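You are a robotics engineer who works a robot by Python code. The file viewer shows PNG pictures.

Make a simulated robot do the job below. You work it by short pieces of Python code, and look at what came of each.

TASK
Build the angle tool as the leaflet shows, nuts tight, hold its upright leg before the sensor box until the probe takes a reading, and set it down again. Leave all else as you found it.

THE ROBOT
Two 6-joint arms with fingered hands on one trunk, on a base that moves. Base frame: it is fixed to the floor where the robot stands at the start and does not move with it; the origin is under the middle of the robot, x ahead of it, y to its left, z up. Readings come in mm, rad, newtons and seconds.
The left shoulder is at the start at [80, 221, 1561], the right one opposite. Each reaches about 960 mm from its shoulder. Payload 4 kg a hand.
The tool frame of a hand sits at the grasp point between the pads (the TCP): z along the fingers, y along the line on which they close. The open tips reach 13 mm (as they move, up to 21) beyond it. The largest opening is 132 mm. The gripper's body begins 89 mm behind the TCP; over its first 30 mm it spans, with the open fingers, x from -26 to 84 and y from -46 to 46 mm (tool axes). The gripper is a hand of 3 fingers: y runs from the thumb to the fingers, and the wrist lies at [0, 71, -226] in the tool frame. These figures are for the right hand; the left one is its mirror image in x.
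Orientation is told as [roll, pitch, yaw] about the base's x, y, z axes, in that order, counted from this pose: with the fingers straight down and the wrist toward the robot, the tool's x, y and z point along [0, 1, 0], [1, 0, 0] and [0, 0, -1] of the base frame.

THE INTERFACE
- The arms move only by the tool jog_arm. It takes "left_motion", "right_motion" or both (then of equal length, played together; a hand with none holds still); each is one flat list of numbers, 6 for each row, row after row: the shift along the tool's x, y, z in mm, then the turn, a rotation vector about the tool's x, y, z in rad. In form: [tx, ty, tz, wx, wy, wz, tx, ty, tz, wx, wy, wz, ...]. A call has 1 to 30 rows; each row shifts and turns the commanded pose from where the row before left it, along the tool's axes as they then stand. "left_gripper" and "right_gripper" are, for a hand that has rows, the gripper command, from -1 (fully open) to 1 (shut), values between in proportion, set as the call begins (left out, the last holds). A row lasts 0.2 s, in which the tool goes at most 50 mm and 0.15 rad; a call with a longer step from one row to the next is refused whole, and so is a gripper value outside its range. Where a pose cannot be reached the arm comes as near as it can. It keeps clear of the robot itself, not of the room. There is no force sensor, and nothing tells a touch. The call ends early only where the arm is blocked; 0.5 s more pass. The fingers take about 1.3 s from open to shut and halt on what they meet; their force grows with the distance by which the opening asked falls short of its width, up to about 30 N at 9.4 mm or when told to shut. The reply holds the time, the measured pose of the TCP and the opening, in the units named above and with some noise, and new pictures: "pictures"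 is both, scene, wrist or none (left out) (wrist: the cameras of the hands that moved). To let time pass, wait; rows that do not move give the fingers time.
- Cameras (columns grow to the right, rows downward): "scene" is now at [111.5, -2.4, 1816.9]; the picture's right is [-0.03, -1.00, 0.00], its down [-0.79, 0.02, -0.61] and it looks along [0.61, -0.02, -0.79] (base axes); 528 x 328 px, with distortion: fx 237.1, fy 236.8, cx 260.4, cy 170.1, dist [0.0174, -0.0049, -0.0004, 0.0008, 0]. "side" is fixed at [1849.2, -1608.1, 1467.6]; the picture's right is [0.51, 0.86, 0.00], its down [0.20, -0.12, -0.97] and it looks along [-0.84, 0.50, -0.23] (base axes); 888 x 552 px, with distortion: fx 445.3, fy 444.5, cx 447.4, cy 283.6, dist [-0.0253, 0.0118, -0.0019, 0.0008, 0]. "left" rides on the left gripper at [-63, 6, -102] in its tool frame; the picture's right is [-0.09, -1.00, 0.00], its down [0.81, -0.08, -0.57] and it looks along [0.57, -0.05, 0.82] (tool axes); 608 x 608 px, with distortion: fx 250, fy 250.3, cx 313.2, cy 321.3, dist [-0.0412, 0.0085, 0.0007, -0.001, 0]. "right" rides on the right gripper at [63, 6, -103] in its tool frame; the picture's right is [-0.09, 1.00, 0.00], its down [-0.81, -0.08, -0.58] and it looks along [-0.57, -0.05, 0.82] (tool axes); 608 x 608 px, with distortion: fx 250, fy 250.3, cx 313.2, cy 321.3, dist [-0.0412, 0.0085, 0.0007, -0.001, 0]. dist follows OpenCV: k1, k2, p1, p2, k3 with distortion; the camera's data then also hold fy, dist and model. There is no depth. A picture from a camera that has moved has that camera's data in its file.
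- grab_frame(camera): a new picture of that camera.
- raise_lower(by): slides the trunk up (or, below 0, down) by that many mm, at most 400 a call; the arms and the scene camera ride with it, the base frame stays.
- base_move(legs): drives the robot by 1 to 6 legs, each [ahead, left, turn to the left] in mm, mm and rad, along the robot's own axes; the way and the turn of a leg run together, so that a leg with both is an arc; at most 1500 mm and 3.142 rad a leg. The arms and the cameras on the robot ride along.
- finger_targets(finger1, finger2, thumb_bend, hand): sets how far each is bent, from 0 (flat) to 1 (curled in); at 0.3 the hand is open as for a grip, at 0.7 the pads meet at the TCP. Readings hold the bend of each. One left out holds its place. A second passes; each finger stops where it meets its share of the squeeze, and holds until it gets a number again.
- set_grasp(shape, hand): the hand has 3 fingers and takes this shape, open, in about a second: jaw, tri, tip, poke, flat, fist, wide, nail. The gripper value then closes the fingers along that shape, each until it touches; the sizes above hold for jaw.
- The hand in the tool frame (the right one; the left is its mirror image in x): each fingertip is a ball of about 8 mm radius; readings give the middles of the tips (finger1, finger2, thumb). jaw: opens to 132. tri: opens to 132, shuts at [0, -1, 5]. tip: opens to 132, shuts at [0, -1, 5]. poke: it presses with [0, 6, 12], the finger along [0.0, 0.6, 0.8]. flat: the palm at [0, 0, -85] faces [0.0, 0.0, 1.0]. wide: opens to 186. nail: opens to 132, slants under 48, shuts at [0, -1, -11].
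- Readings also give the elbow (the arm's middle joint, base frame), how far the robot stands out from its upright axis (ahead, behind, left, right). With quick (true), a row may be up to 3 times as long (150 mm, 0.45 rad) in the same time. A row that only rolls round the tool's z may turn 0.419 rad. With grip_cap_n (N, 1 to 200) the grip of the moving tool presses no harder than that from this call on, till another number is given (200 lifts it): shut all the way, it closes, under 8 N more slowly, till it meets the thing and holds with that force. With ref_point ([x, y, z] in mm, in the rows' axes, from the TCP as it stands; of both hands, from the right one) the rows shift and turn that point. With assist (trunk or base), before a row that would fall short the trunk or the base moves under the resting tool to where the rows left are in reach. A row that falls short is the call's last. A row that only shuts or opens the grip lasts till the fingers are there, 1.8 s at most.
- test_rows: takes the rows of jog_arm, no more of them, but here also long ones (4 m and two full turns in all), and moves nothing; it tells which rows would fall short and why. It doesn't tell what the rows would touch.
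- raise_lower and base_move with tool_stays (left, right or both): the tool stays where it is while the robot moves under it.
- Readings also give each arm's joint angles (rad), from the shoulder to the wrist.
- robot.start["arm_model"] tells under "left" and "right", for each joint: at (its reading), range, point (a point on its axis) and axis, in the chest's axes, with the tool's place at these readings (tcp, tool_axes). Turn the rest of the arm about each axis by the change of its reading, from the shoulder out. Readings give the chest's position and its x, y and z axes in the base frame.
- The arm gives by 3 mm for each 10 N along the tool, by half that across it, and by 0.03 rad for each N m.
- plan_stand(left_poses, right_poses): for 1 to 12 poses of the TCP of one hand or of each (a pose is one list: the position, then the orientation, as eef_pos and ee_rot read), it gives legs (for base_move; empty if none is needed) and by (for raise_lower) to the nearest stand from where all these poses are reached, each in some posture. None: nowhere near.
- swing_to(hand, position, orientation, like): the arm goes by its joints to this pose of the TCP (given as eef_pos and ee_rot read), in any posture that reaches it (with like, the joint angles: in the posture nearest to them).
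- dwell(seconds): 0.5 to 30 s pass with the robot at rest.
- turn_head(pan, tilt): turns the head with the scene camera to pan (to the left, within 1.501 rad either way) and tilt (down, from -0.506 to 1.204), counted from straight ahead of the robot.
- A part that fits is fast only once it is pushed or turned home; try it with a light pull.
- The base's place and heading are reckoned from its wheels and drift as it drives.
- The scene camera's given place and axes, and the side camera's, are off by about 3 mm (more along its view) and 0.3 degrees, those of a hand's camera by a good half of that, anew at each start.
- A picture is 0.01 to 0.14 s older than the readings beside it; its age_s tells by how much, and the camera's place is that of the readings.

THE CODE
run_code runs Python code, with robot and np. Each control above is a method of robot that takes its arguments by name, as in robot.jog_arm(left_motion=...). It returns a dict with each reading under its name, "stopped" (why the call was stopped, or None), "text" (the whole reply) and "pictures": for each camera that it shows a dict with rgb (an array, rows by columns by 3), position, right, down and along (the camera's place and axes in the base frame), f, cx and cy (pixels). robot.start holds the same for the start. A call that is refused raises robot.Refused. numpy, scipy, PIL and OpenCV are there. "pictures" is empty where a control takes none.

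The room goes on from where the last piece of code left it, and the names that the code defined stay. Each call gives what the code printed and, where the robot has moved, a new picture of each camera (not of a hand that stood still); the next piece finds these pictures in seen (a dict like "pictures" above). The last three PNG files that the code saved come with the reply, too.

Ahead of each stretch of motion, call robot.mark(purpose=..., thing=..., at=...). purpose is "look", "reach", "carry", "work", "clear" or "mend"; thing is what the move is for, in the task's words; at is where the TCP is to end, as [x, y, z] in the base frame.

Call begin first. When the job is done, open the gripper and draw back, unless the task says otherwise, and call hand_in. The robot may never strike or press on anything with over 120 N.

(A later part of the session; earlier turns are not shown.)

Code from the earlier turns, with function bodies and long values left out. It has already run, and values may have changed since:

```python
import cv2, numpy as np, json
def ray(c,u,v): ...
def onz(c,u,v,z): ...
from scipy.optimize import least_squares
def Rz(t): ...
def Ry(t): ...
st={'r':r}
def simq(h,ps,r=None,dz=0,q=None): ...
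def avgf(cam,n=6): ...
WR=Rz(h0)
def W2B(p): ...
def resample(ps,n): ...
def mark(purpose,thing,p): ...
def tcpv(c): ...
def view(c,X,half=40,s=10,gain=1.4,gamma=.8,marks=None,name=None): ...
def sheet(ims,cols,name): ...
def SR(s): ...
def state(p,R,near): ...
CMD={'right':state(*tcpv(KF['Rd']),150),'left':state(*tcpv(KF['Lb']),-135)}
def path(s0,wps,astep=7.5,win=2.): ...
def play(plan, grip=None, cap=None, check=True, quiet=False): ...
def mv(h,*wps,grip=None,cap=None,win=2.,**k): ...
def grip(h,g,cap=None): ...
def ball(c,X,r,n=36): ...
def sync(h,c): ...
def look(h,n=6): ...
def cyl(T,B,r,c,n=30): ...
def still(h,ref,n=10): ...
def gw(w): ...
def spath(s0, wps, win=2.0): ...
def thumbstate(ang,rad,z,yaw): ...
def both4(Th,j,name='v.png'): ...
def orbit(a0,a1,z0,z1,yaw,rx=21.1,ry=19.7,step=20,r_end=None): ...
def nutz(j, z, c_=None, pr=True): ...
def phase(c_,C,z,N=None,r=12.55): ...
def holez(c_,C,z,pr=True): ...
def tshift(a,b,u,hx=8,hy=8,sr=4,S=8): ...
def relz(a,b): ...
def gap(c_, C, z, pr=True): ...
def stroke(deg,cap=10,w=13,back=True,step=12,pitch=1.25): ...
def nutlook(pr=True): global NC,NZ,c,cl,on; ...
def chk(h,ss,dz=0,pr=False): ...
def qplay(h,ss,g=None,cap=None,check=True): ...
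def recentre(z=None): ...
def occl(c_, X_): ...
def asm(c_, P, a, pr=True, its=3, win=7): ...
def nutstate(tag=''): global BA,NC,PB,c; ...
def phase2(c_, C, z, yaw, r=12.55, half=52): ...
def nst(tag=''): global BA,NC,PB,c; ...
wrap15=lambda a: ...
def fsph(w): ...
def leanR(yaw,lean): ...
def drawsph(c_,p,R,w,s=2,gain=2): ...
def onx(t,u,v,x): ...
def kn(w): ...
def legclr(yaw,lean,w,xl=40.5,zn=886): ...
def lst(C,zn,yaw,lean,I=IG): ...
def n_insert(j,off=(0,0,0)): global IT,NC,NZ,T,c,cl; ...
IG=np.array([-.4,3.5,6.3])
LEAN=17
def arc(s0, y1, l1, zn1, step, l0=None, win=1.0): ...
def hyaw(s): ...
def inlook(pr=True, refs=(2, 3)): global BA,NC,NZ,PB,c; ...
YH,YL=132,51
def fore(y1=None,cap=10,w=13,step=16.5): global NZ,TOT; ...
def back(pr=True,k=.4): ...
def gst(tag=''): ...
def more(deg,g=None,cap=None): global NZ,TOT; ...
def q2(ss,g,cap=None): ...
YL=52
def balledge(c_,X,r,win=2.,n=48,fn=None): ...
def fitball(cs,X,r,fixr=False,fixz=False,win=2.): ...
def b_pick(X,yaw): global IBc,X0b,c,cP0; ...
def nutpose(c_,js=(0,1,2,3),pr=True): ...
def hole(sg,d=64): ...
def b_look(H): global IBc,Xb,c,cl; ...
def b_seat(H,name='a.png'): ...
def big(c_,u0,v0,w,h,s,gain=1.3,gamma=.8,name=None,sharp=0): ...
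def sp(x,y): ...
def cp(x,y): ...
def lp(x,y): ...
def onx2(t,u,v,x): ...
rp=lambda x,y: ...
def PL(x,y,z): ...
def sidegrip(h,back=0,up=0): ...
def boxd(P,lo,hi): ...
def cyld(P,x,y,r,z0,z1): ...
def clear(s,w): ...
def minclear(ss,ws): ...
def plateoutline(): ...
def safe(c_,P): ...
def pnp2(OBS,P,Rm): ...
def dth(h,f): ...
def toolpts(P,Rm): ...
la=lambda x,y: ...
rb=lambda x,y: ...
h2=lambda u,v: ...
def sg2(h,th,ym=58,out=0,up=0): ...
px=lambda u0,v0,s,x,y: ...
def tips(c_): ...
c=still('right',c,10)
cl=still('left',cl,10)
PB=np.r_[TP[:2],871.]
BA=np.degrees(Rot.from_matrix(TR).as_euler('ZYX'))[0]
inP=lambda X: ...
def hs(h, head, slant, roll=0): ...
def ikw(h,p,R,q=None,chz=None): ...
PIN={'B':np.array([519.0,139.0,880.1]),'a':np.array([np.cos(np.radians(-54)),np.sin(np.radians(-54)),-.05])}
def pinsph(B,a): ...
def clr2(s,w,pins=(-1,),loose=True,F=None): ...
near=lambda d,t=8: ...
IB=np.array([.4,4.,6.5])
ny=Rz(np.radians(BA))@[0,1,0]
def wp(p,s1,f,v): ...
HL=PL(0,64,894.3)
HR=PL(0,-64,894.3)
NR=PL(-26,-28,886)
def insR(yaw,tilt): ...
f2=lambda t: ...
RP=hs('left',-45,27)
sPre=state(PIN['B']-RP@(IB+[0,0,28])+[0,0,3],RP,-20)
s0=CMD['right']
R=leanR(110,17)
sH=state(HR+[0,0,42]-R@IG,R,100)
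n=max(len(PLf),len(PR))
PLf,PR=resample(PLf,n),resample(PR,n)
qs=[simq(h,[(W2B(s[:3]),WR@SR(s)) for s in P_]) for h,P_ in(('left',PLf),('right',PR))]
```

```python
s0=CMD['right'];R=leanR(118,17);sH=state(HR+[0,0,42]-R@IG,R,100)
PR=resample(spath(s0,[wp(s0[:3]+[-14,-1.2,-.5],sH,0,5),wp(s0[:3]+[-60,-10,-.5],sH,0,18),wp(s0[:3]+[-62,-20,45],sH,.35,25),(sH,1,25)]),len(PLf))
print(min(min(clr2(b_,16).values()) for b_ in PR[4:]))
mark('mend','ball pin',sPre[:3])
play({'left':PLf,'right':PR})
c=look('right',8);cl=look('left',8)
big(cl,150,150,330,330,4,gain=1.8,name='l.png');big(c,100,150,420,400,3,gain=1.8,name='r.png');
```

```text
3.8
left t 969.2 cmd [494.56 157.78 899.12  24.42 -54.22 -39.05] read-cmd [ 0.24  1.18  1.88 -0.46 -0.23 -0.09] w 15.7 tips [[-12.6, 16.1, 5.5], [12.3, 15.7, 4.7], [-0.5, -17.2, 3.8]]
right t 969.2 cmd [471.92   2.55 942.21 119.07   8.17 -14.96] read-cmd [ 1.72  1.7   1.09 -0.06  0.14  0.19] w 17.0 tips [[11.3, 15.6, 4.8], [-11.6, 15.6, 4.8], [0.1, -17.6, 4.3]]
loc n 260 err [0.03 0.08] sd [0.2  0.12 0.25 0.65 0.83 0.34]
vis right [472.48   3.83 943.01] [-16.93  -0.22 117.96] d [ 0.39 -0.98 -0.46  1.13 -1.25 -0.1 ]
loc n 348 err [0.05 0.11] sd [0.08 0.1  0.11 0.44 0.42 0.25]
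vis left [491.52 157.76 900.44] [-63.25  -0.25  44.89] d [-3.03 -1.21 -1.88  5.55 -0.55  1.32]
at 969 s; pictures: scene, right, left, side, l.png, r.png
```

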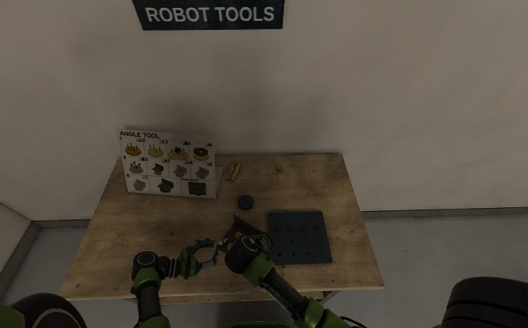

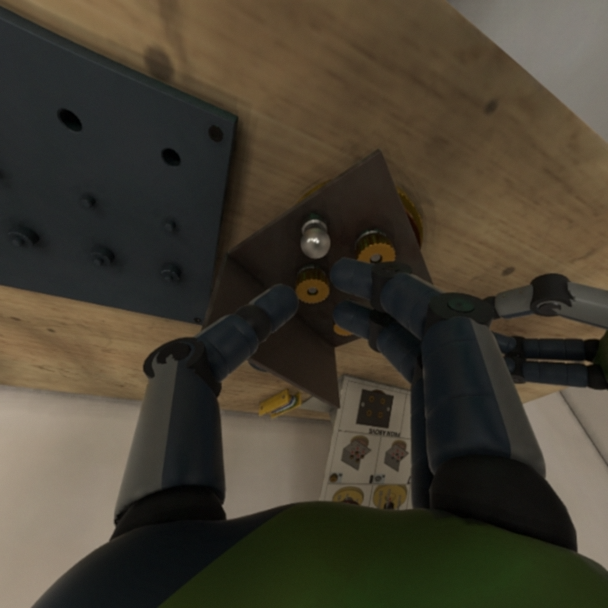

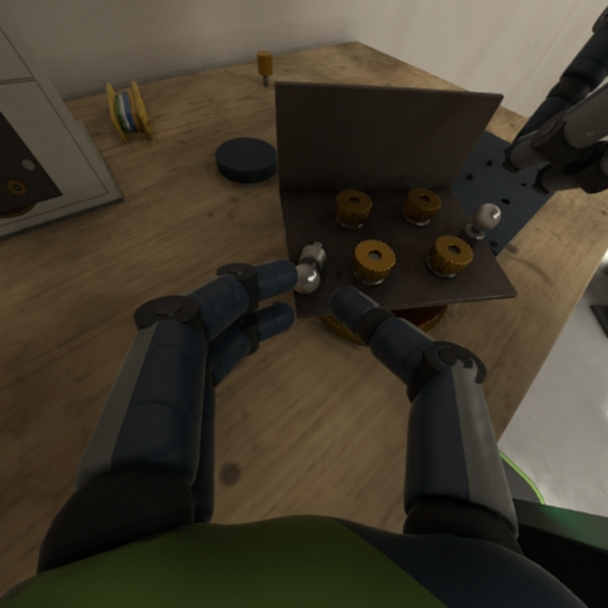

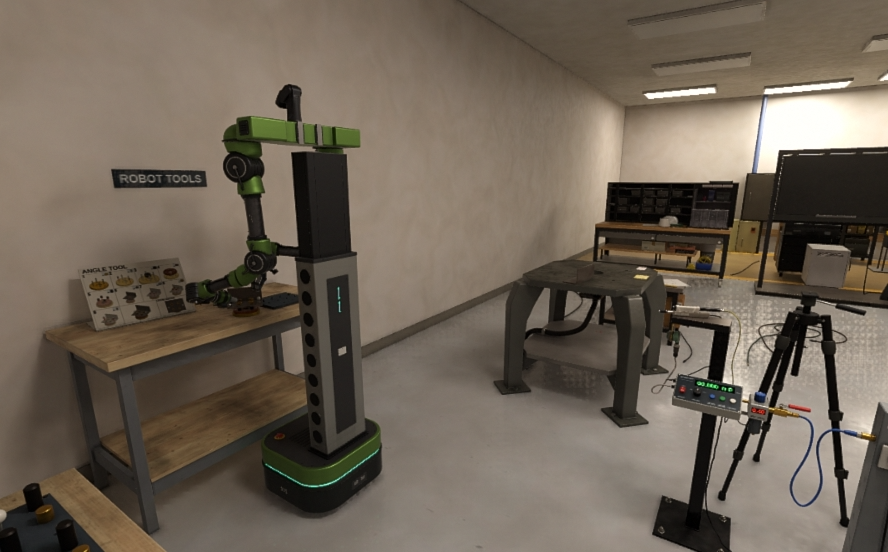

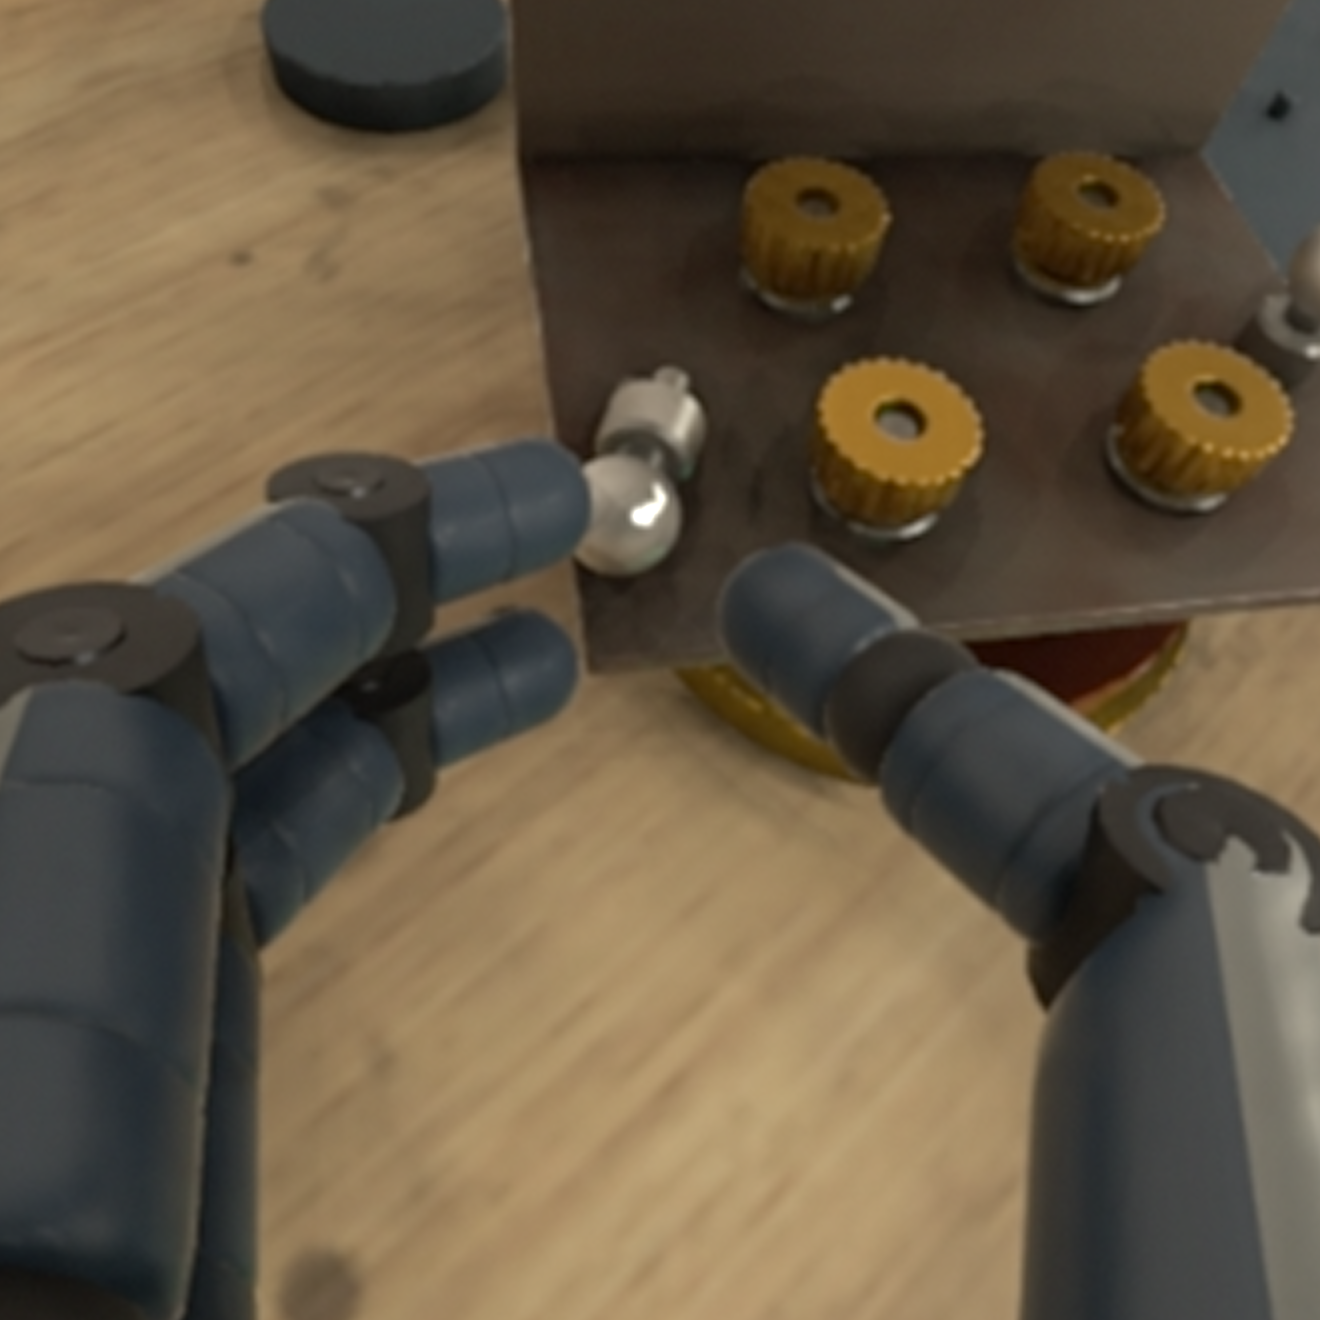

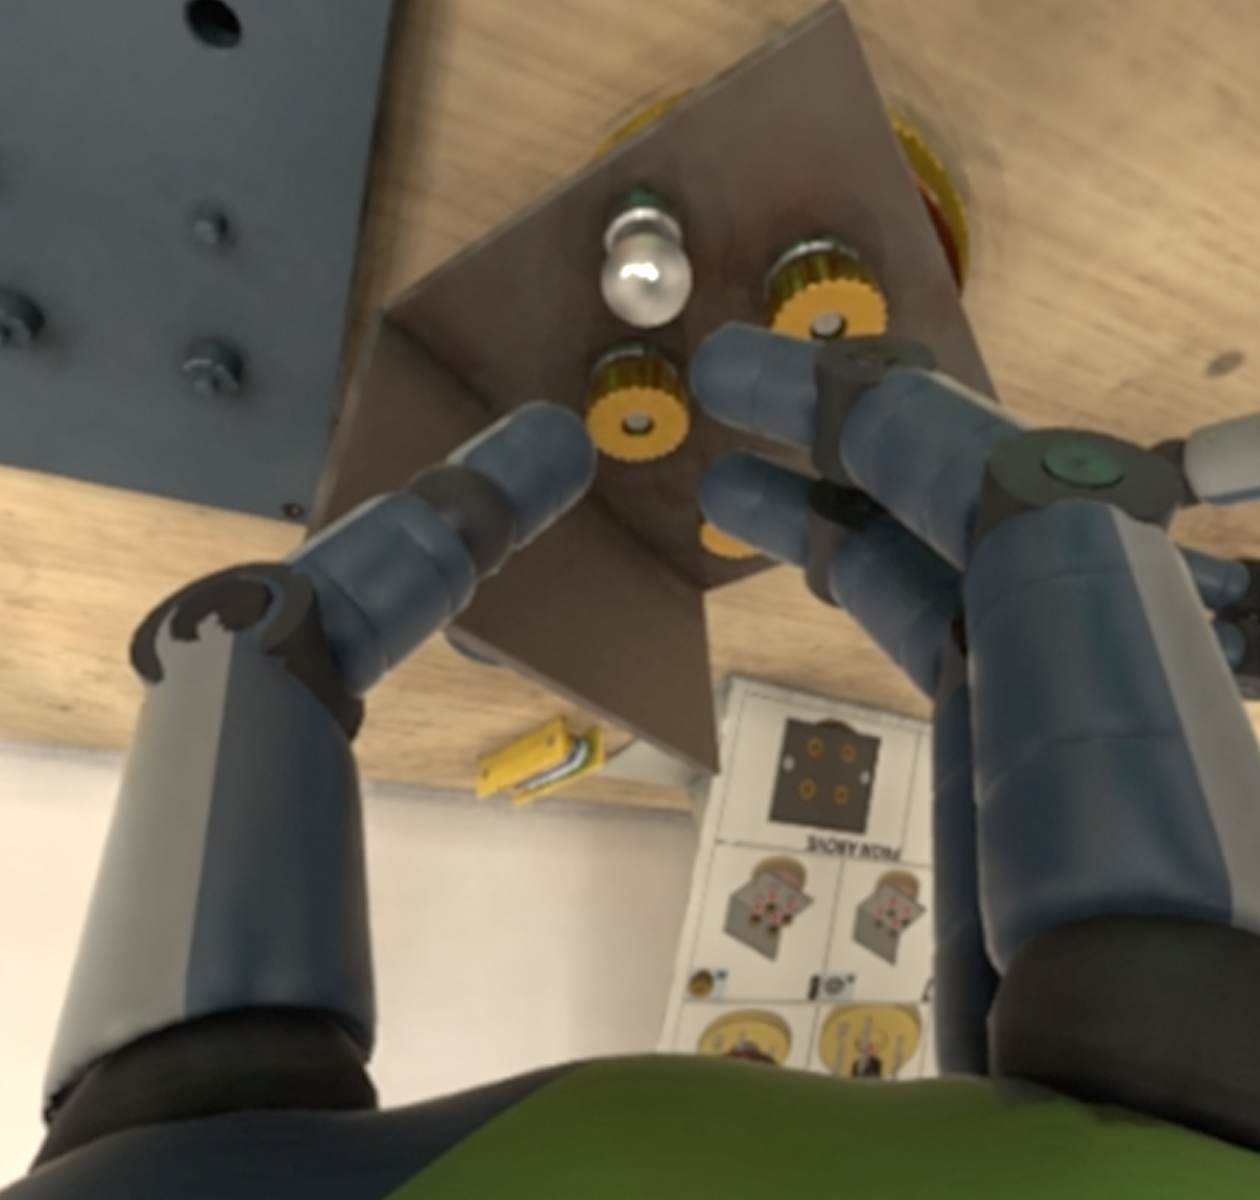

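```python
cl=still('left',cl,12)
OBS=[(cl,(-53.6,79.6,0),px(150,150,4,588,668)),(cl,(-53.6,-79.6,0),np.array([514.,294.5])),(cl,(66.5,79.6,69.6),np.array([276.,85.])),(cl,(66.5,-79.6,69.6),np.array([502.5,95.])),
(cl,(-26,28,18.9),px(150,150,4,900,420)),(cl,(26,28,18.9),px(150,150,4,816,203)),(cl,(26,-28,18.9),px(150,150,4,1097,193)),(cl,(-26,-28,18.9),px(150,150,4,1218,397)),
(c,(-53.6,-79.6,0),px(100,150,3,838,6)),(c,(71.2,79.6,69.6),px(100,150,3,718,772)),(c,(26,-28,18.9),px(100,150,3,638,424)),(c,(-26,-28,18.9),px(100,150,3,828,325))]
TP,TR=pnp2(OBS,PB.copy(),Rz(np.radians(BA)))
print(nutpose(cl))
b=fitball([cl],onz(cl,*px(150,150,4,622,515),880.2),9.05,fixr=True,fixz=True);print(b,inP(b))
tip=onz(cl,*px(150,150,4,674,378),878.6);a=tip-b[:3];print(tip,inP(tip),np.linalg.norm(a),np.degrees(np.arctan2(a[1],a[0])));a/=np.linalg.norm(a)
def pinmarks(c_,B,a): return [ball(c_,B,9.05),(cyl(B+a*13.7,B+a*23,8,c_),(255,0,0)),(cyl(B+a*23,B+a*32,3,c_),(0,255,0))]
view(cl,b[:3]+a*10,half=35,s=16,gain=2,marks=pinmarks(cl,b[:3],a)+[toolpts(TP,TR)],name='l.png')
B2=fitball([c,cl],HR,9.05,fixr=True);print('right ball',inP(B2),B2)
sheet([view(c_,HR-[0,0,10],half=28,s=13,gain=2.2,marks=pinmarks(c_,PL(0,-64,894.1),np.array([0,0,-1.]))[:2]) for c_ in(c,cl)],2,'r.png')
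```

```text
plate [507.6   60.27 870.33] ypr [-33.13  -0.42  -0.1 ] res [ 0.1  0.1  2.9 -0.8 -3.2 -0.2  0.1  0.6 -0.9  0.3  0.3 -0.2  0.6  0.5 -1.   1.  -0.5 -0.8 -1.9  1.4 -0.2  0.1  0.3  0.7]
plate from nuts [506.84  61.43 -32.57] res [ 0.4 -0.   0.2 -0.7 -0.3  0.6 -0.3  0.1]
(array([506.84,  61.43, 871.3 ]), np.float64(-32.57006600423891))
[519.13 138.73 880.2    9.05   0.12] [-33.65  72.02 880.2 ]
[536.11 111.6  878.6 ] [ -4.53  58.74 878.6 ] 32.046305011784526 -57.95448775196532
right ball [ -0.41 -64.05 893.44] [471.88   6.87 893.44   9.06   0.13]
at 969 s; pictures: l.png, r.png
```

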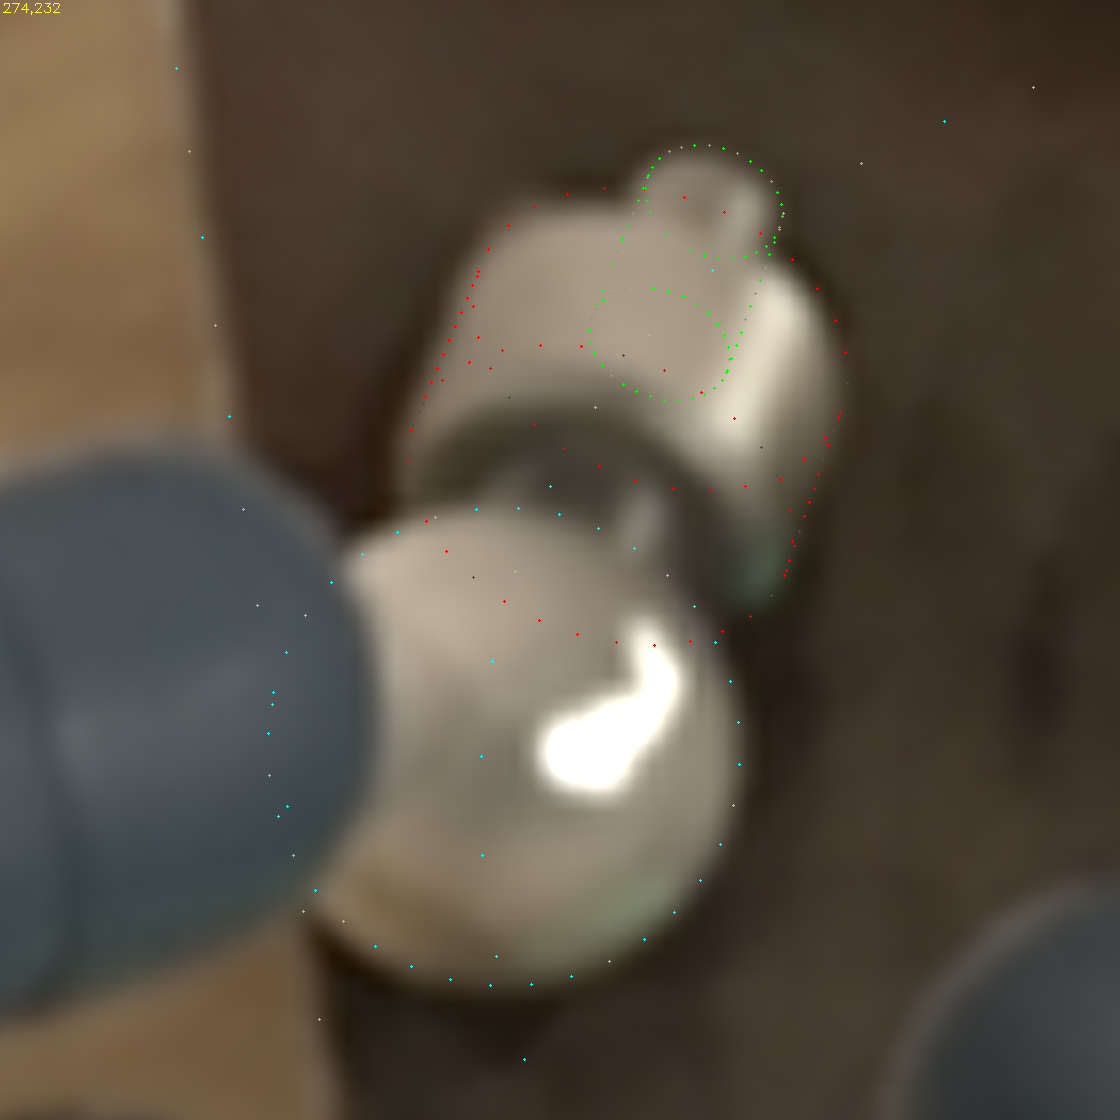

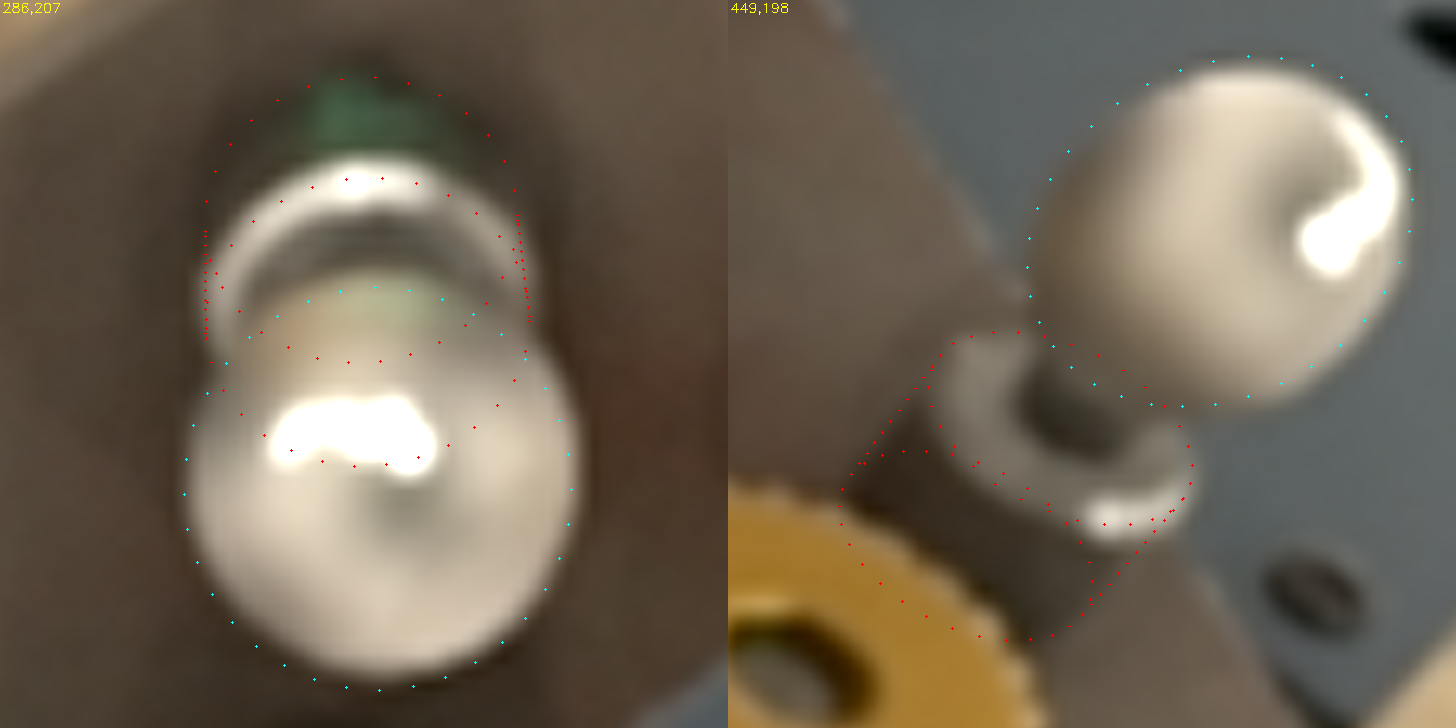

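```python
PB=np.array([507.3,60.6,870.6]);BA=-33.1
b=fitball([cl],b[:3]+[.3,-.3,-.6],9.05,fixr=True,fixz=True);PIN={'B':b[:3].copy(),'a':a.copy()};print(b,inP(b))
p,R=tcpv(cl);T_=[p+R@(np.array(t)+[0,1.3,1.8]) for t in st['r']['left_fingertips']]
view(cl,p+R@[0,0,0],half=60,s=10,gain=2,marks=[ball(cl,t,8) for t in T_],name='l.png')
out_=np.array([.707,.707,0])
for dz,do in((1.2,1.5),(1.2,2.5),(2,2.5)):
    s=state(PIN['B']+[0,0,dz]+out_*do-RP@IB,RP,20)
    print(dz,do,near(clr2(s,25),6))
    for t in([-12,16,6.6],[12,16,6.6],[0,-14,6.2]): print('   ',inP(s[:3]+RP@t))
```

```text
[519.45 138.32 879.6    9.05   0.09] [-32.26  71.74 879.6 ]
1.2 1.5 {'plate': 1.3, 'nut': 2.4, 'loose': 4.5}
    [-23.89  83.77 891.8 ]
    [-34.55  86.02 870.42]
    [-35.75  55.61 881.29]
1.2 2.5 {'plate': 1.3, 'nut': 3.2, 'loose': 3.5}
    [-23.68  84.75 891.8 ]
    [-34.34  86.99 870.42]
    [-35.55  56.59 881.29]
2 2.5 {'plate': 2.1, 'nut': 3.2, 'loose': 3.6}
    [-23.68  84.75 892.6 ]
    [-34.34  86.99 871.22]
    [-35.55  56.59 882.09]
at 969 s; pictures: l.png
```

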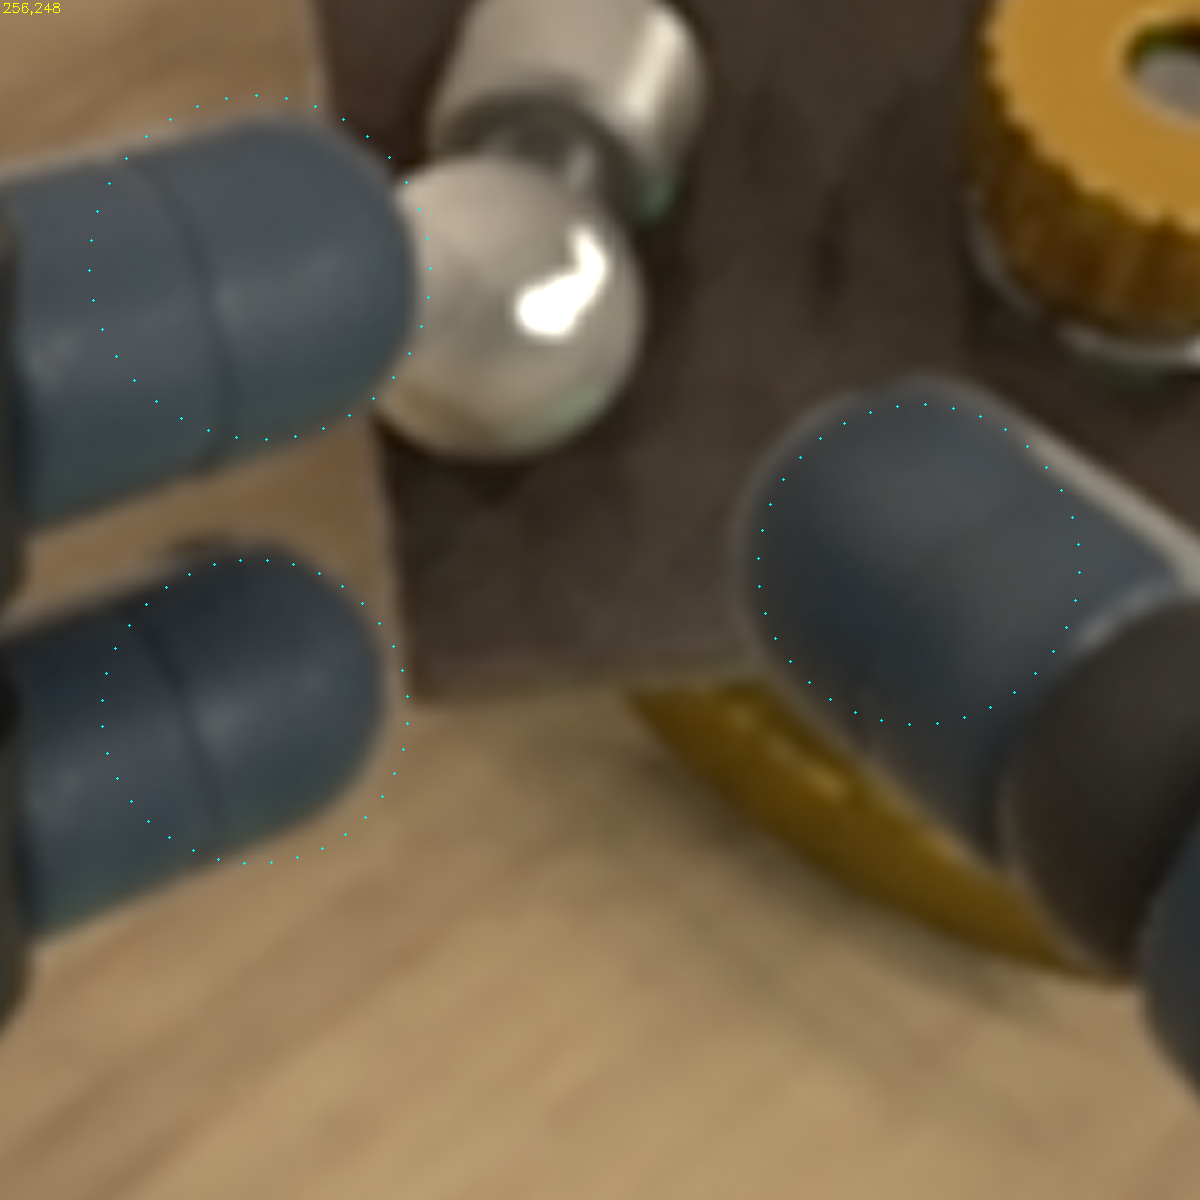

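```python
sync('left',cl)
sPick=state(PIN['B']+[0,0,1.4]+out_*2.0-RP@IB,RP,20)
P_=path(CMD['left'],[dict(p=sPick+[0,0,1.5,0,0,0]-np.r_[RP[:,2]*9,0,0,0],v=9),dict(p=sPick,v=4)])
print([near(clr2(s,23),3) for s in P_])
mark('mend','ball pin',sPick[:3])
play({'left':P_},{'left':gw(23)})
cl=look('left',8);b=fitball([cl],PIN['B'],9.05,fixr=True,fixz=True);p,R=tcpv(cl);print('ball',b,'in hand',R.T@(b[:3]-p),'off',p-sPick[:3])
view(cl,b[:3],half=60,s=10,gain=2,marks=pinmarks(cl,b[:3],PIN['a'])+[toolpts(PB,Rz(np.radians(BA)))],name='l.png');
```

```text
[{}, {}, {}, {}, {}, {'plate': 2.1}, {'plate': 1.5}]
left t 970.9 cmd [514.07 140.87 884.31  24.42 -54.22 -39.05] read-cmd [ 3.52  0.74  0.29  0.05 -0.15  0.34] w 22.3 tips [[-12.3, 19.7, 5.8], [11.9, 19.2, 5.8], [-0.3, -20.9, 3.1]]
loc n 282 err [0.05 0.14] sd [0.08 0.12 0.1  0.46 0.43 0.31]
vis left [514.13 141.27 883.85] [-62.94   0.24  44.87] d [-3.29 -1.92 -1.59  2.07  0.02  1.91]
ball [519.43 138.93 879.6    9.05   0.19] in hand [1.31 2.12 6.74] off [ 0.06  0.4  -0.46]
at 971 s; pictures: scene, left, side, l.png
```

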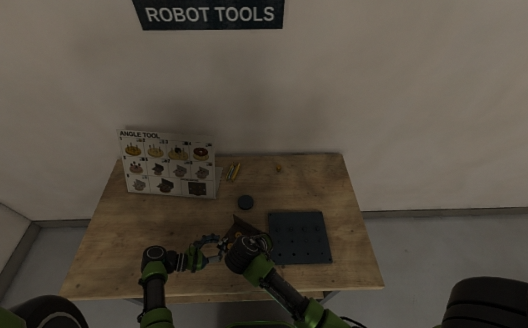

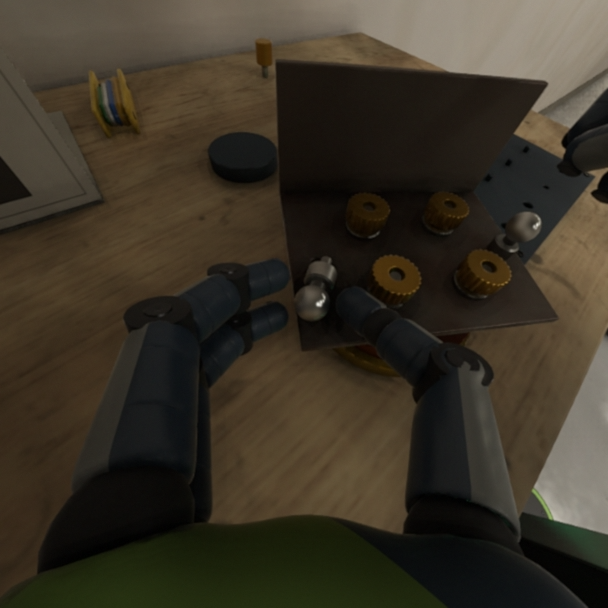

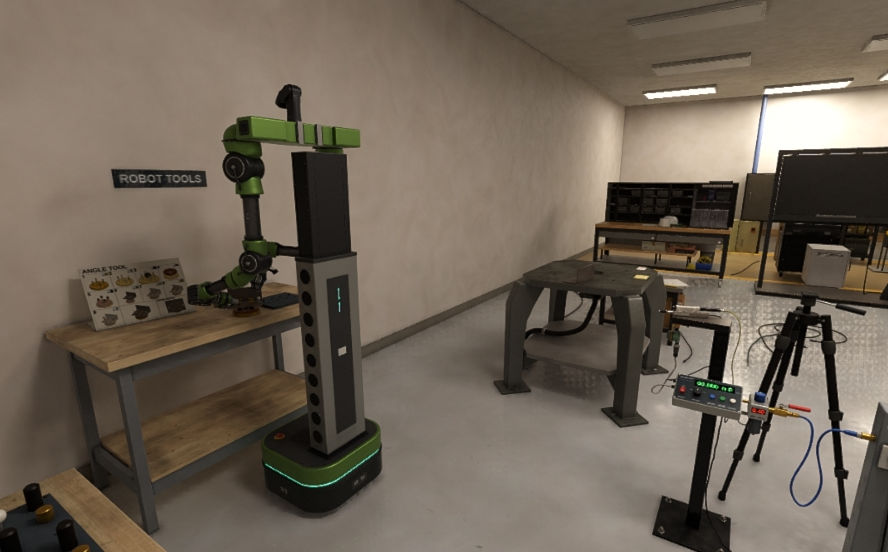

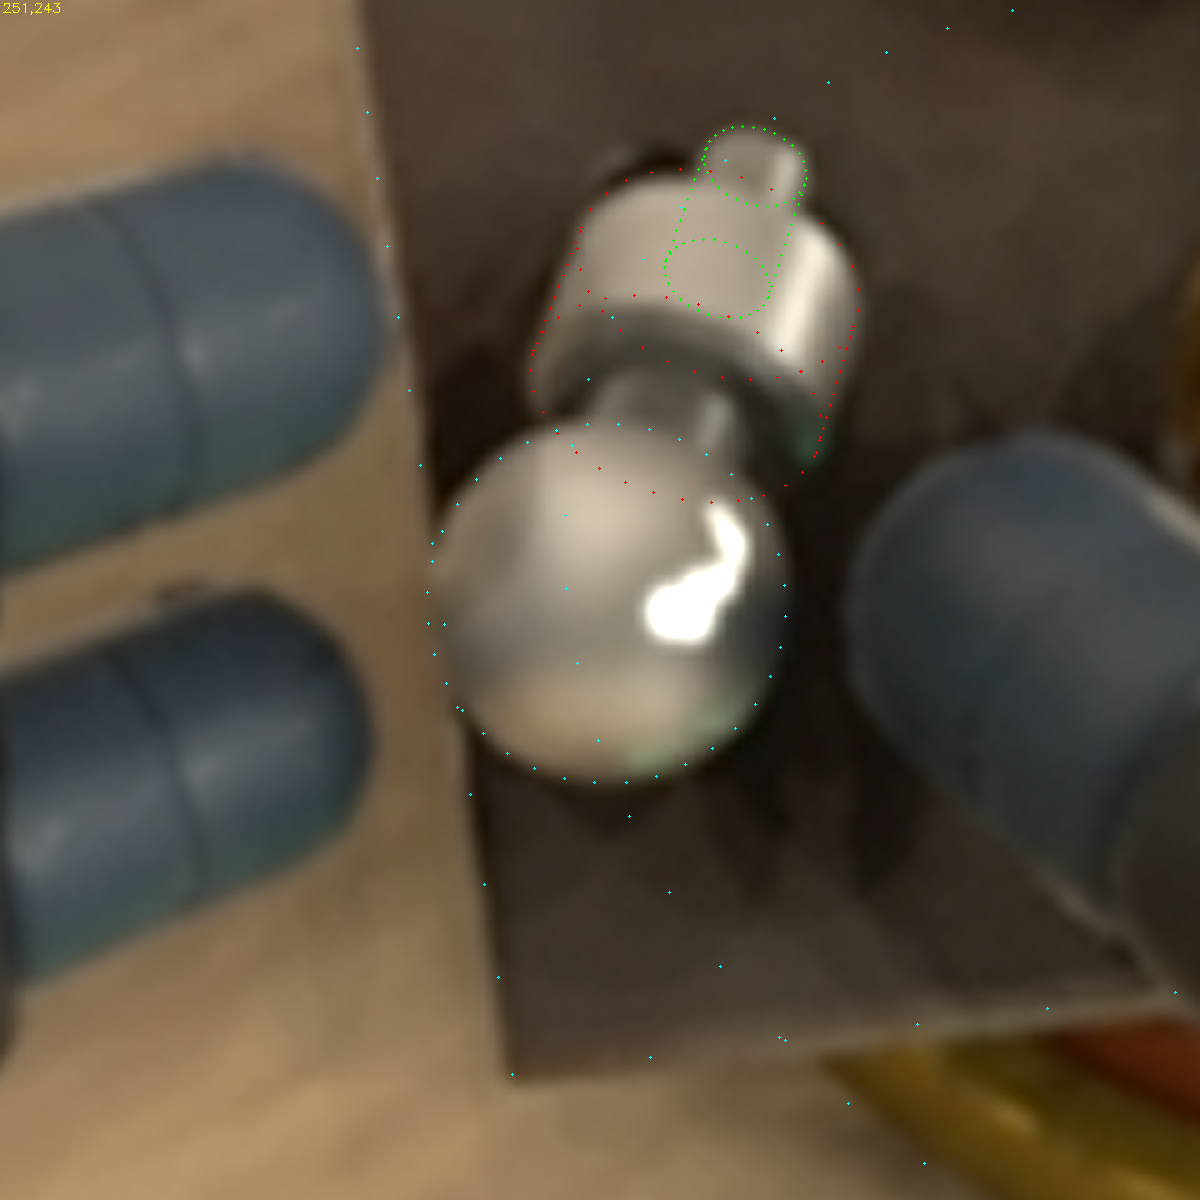

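```python
grip('left',gw(5),6)
mv('left',dict(d=[0,0,15],v=5))
cl=look('left',8);p,R=tcpv(cl)
view(cl,p+R@IB,half=60,s=10,gain=2,marks=pinmarks(cl,p+R@IB,PIN['a']),name='l.png');
```

```text
left t 972.8 cmd [514.07 140.87 884.31  24.42 -54.22 -39.05] read-cmd [ 2.77  2.51  0.19  0.   -0.06  0.17] w 4.6 tips [[-11.7, 7.8, 3.9], [11.6, 9.3, 4.0], [-1.1, -6.5, 2.3]]
left t 974.3 cmd [514.07 140.87 899.31  24.42 -54.22 -39.05] read-cmd [ 4.58  0.39 -0.51  0.05 -0.03  0.27] w 4.4 tips [[-12.4, 9.7, 4.3], [12.6, 11.1, 6.5], [-0.9, -11.3, 3.8]]
loc n 298 err [0.05 0.12] sd [0.07 0.11 0.08 0.39 0.31 0.28]
vis left [514.36 140.27 898.67] [-62.9    0.23  44.9 ] d [-3.59 -1.9  -1.42  1.65 -0.4   2.8 ]
at 974 s; pictures: scene, left, side, l.png
```

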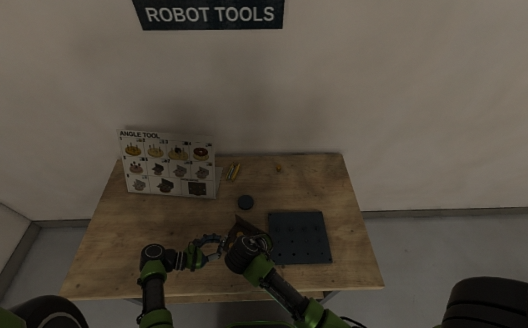

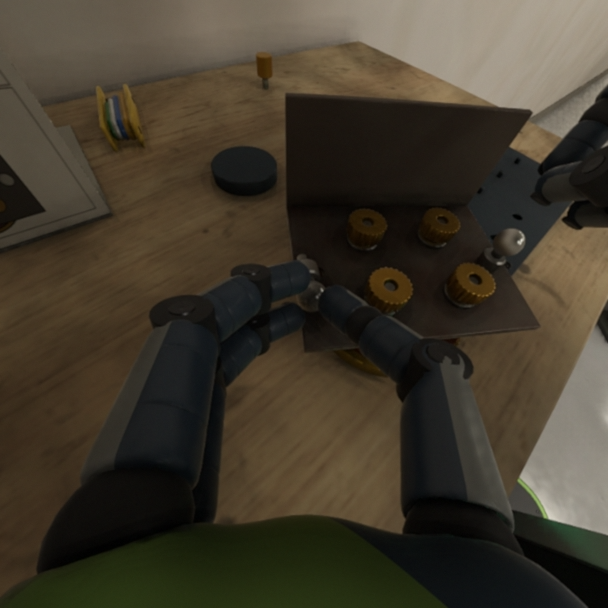

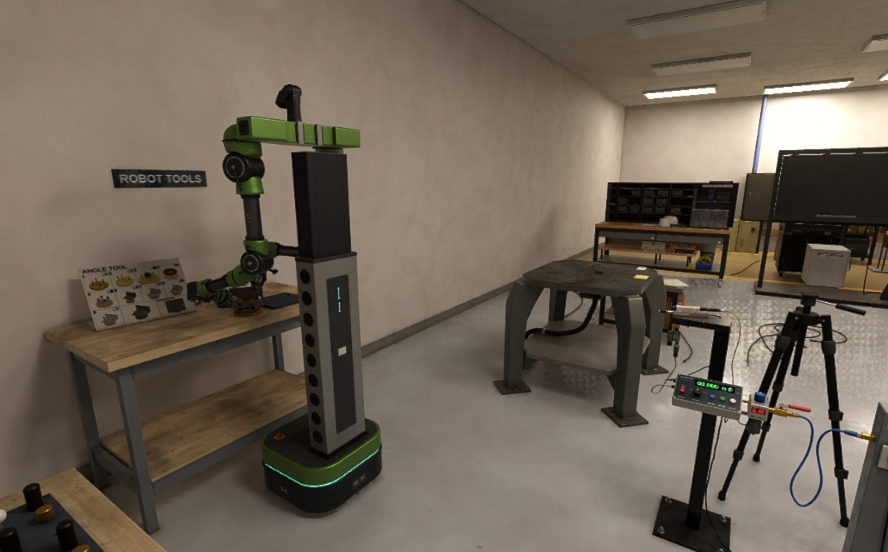

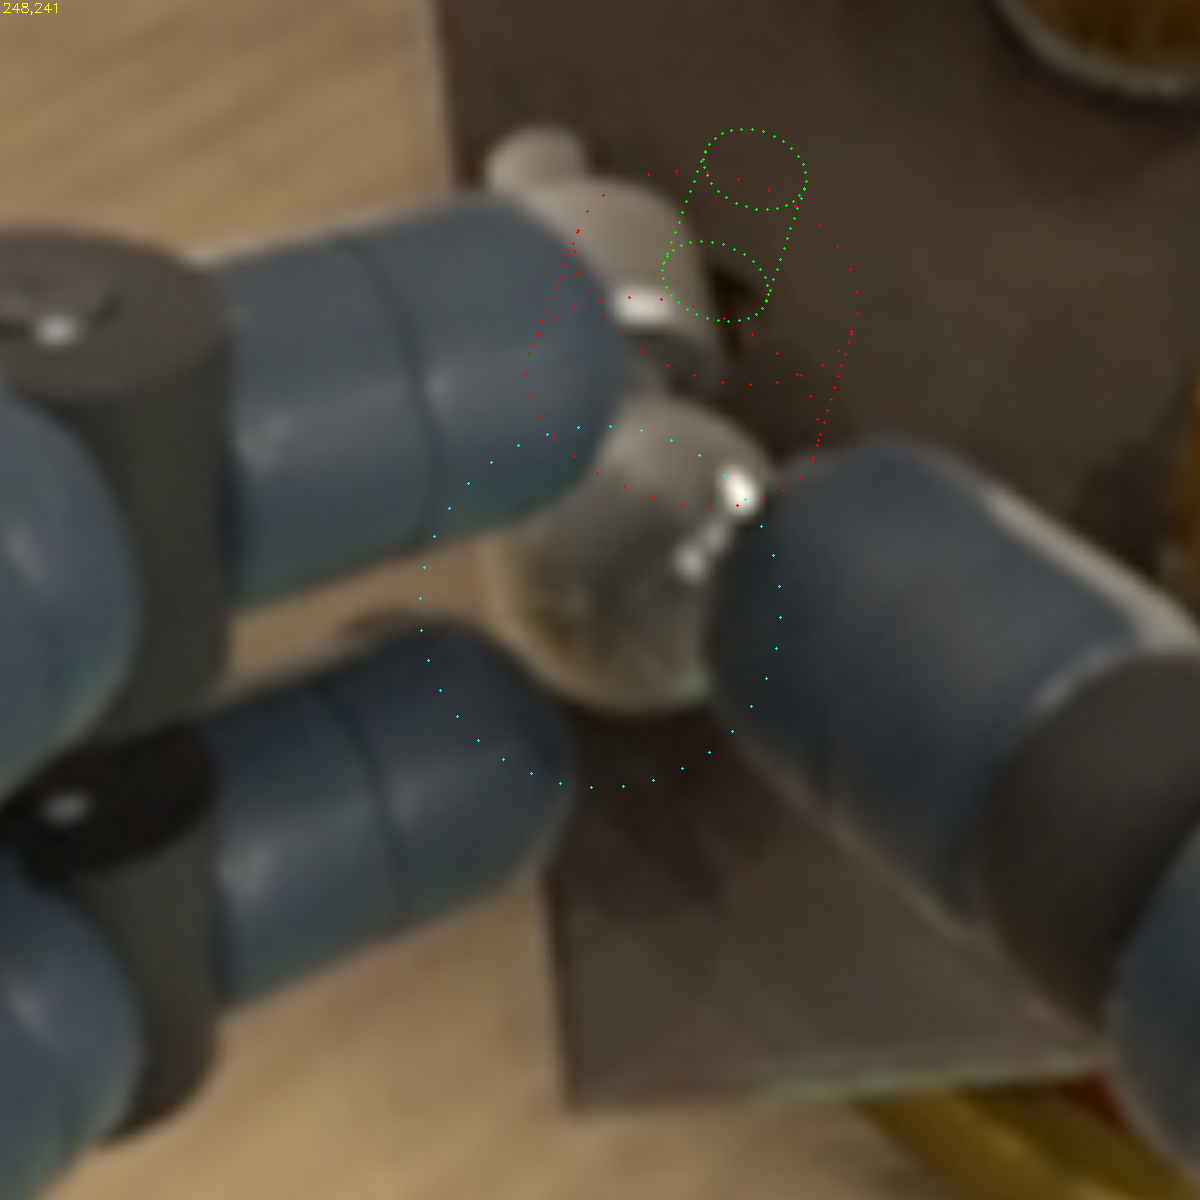

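```python
cl0=cl;cl=still('left',cl,10);print(np.abs(cl['f32']-cl0['f32'])[245:320,290:335].mean())
E=np.array([px(248,241,10,*u) for u in((640,395),(700,410),(755,455),(487,550),(505,630),(570,697),(640,712),(690,703))])
D=np.array([ray(cl,*u)[1] for u in E]);D/=np.linalg.norm(D,axis=1,keepdims=True)
s=least_squares(lambda X:np.linalg.norm(np.cross(D,X-cl['position']),axis=1)-9.05,PIN['B']);print('free',s.x,inP(s.x),s.fun.round(2))
s2=least_squares(lambda X:np.linalg.norm(np.cross(D,np.r_[X,879.6]-cl['position']),axis=1)-9.05,PIN['B'][:2]);B=np.r_[s2.x,879.6];print('on plate',B,inP(B),s2.fun.round(2))
tip=onz(cl,*px(248,241,10,538,165),878);a=tip-B;print(inP(tip),np.linalg.norm(a),np.degrees(np.arctan2(a[1],a[0])));a/=np.linalg.norm(a)
print(nutpose(cl))
view(cl,B,half=60,s=10,gain=2,marks=pinmarks(cl,B,a)+[toolpts(PB,Rz(np.radians(BA)))],name='l.png');
sc=avgf('scene',8);big(sc,195,215,70,55,18,gain=2,name='s.png');
```

```text
0.41843948
free [474.86 196.84 997.2 ] [-101.58   96.41  997.2 ] [ 0.   -0.   -0.    0.01 -0.   -0.01 -0.    0.01]
on plate [528.96 127.56 879.6 ] [-18.42  67.92 879.6 ] [ 0.22  0.06 -0.19 -0.13 -0.06  0.14  0.05  0.  ]
[ 12.98  69.42 878.  ] 31.47765612481309 -30.373348767524746
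plate from nuts [507.12  57.3  -33.47] res [-0.2  2.2 -0.3  1.2  1.1 -5.2 -0.6  1.8]
(array([507.12,  57.3 , 871.3 ]), np.float64(-33.46544306971356))
at 974 s; pictures: l.png, s.png
```

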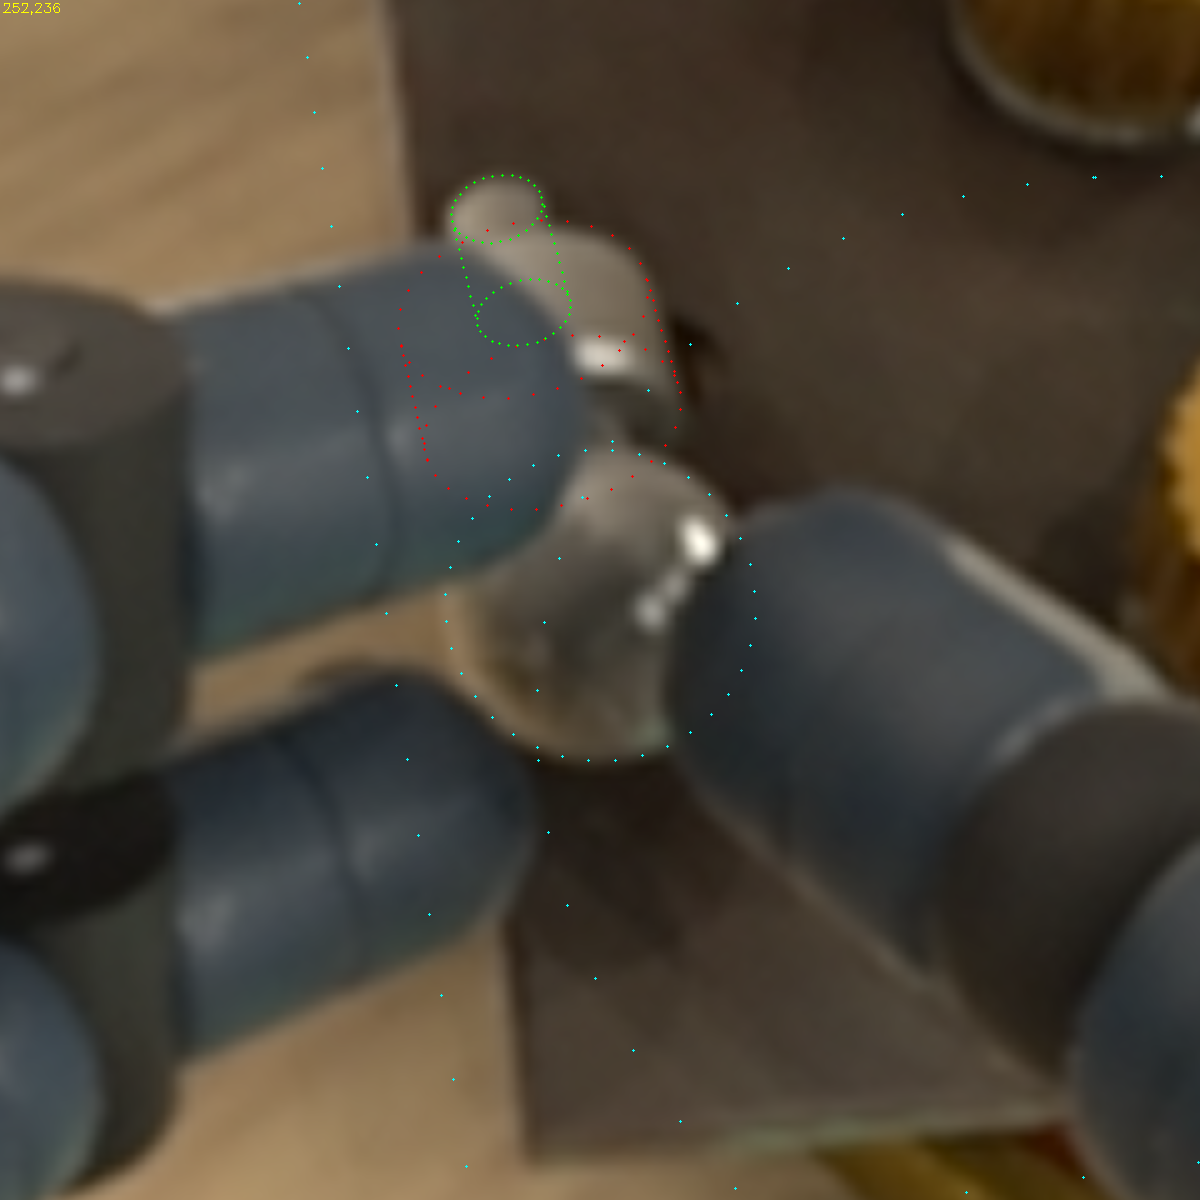

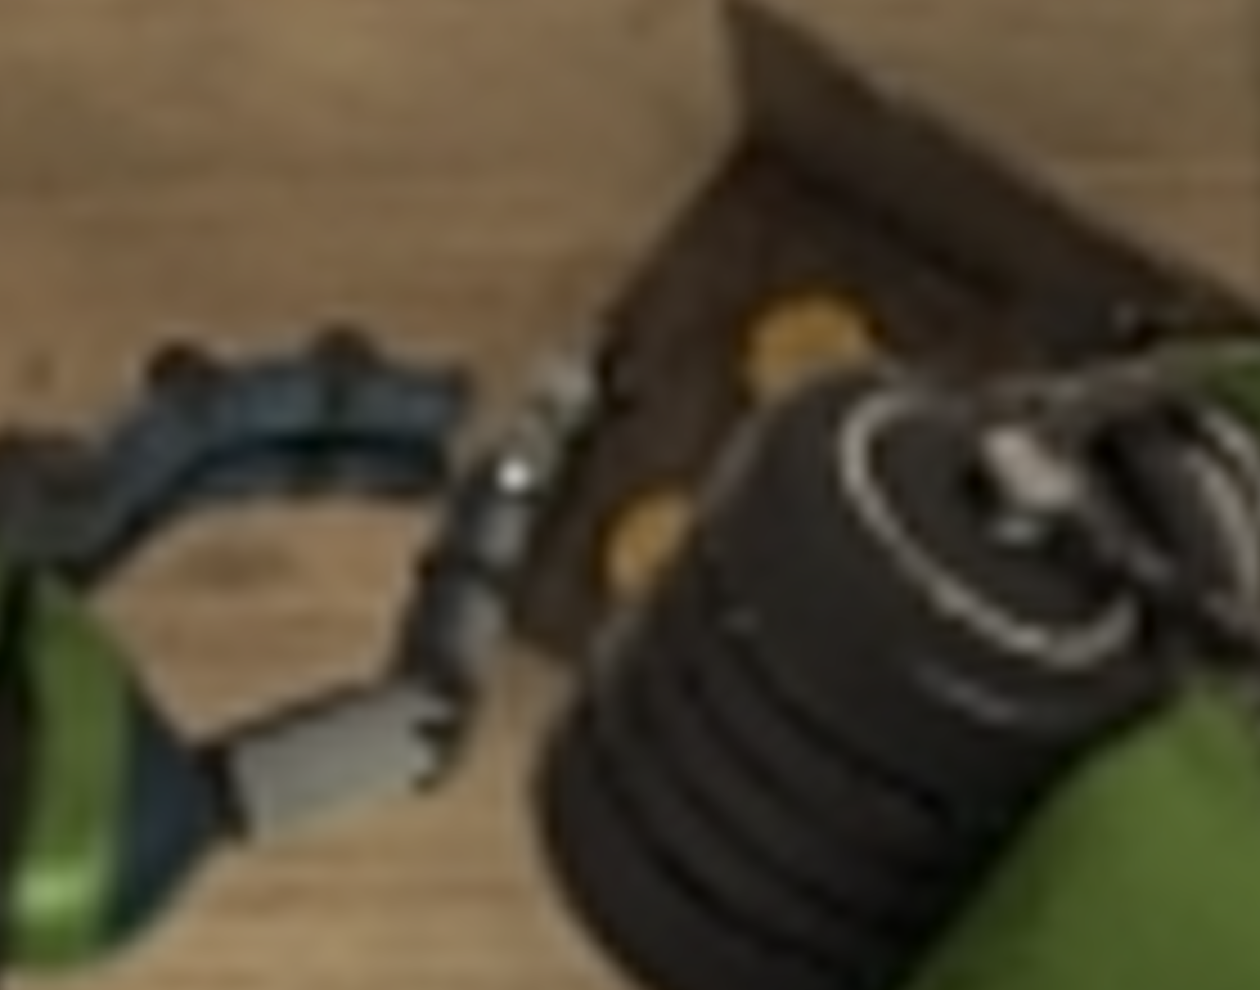

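```python
c=still('right',c,10)
big(cl,270,80,290,290,5,gain=2,name='l.png');big(c,190,130,260,290,4,gain=2,name='r.png');
```

```text
at 974 s; pictures: l.png, r.png
```

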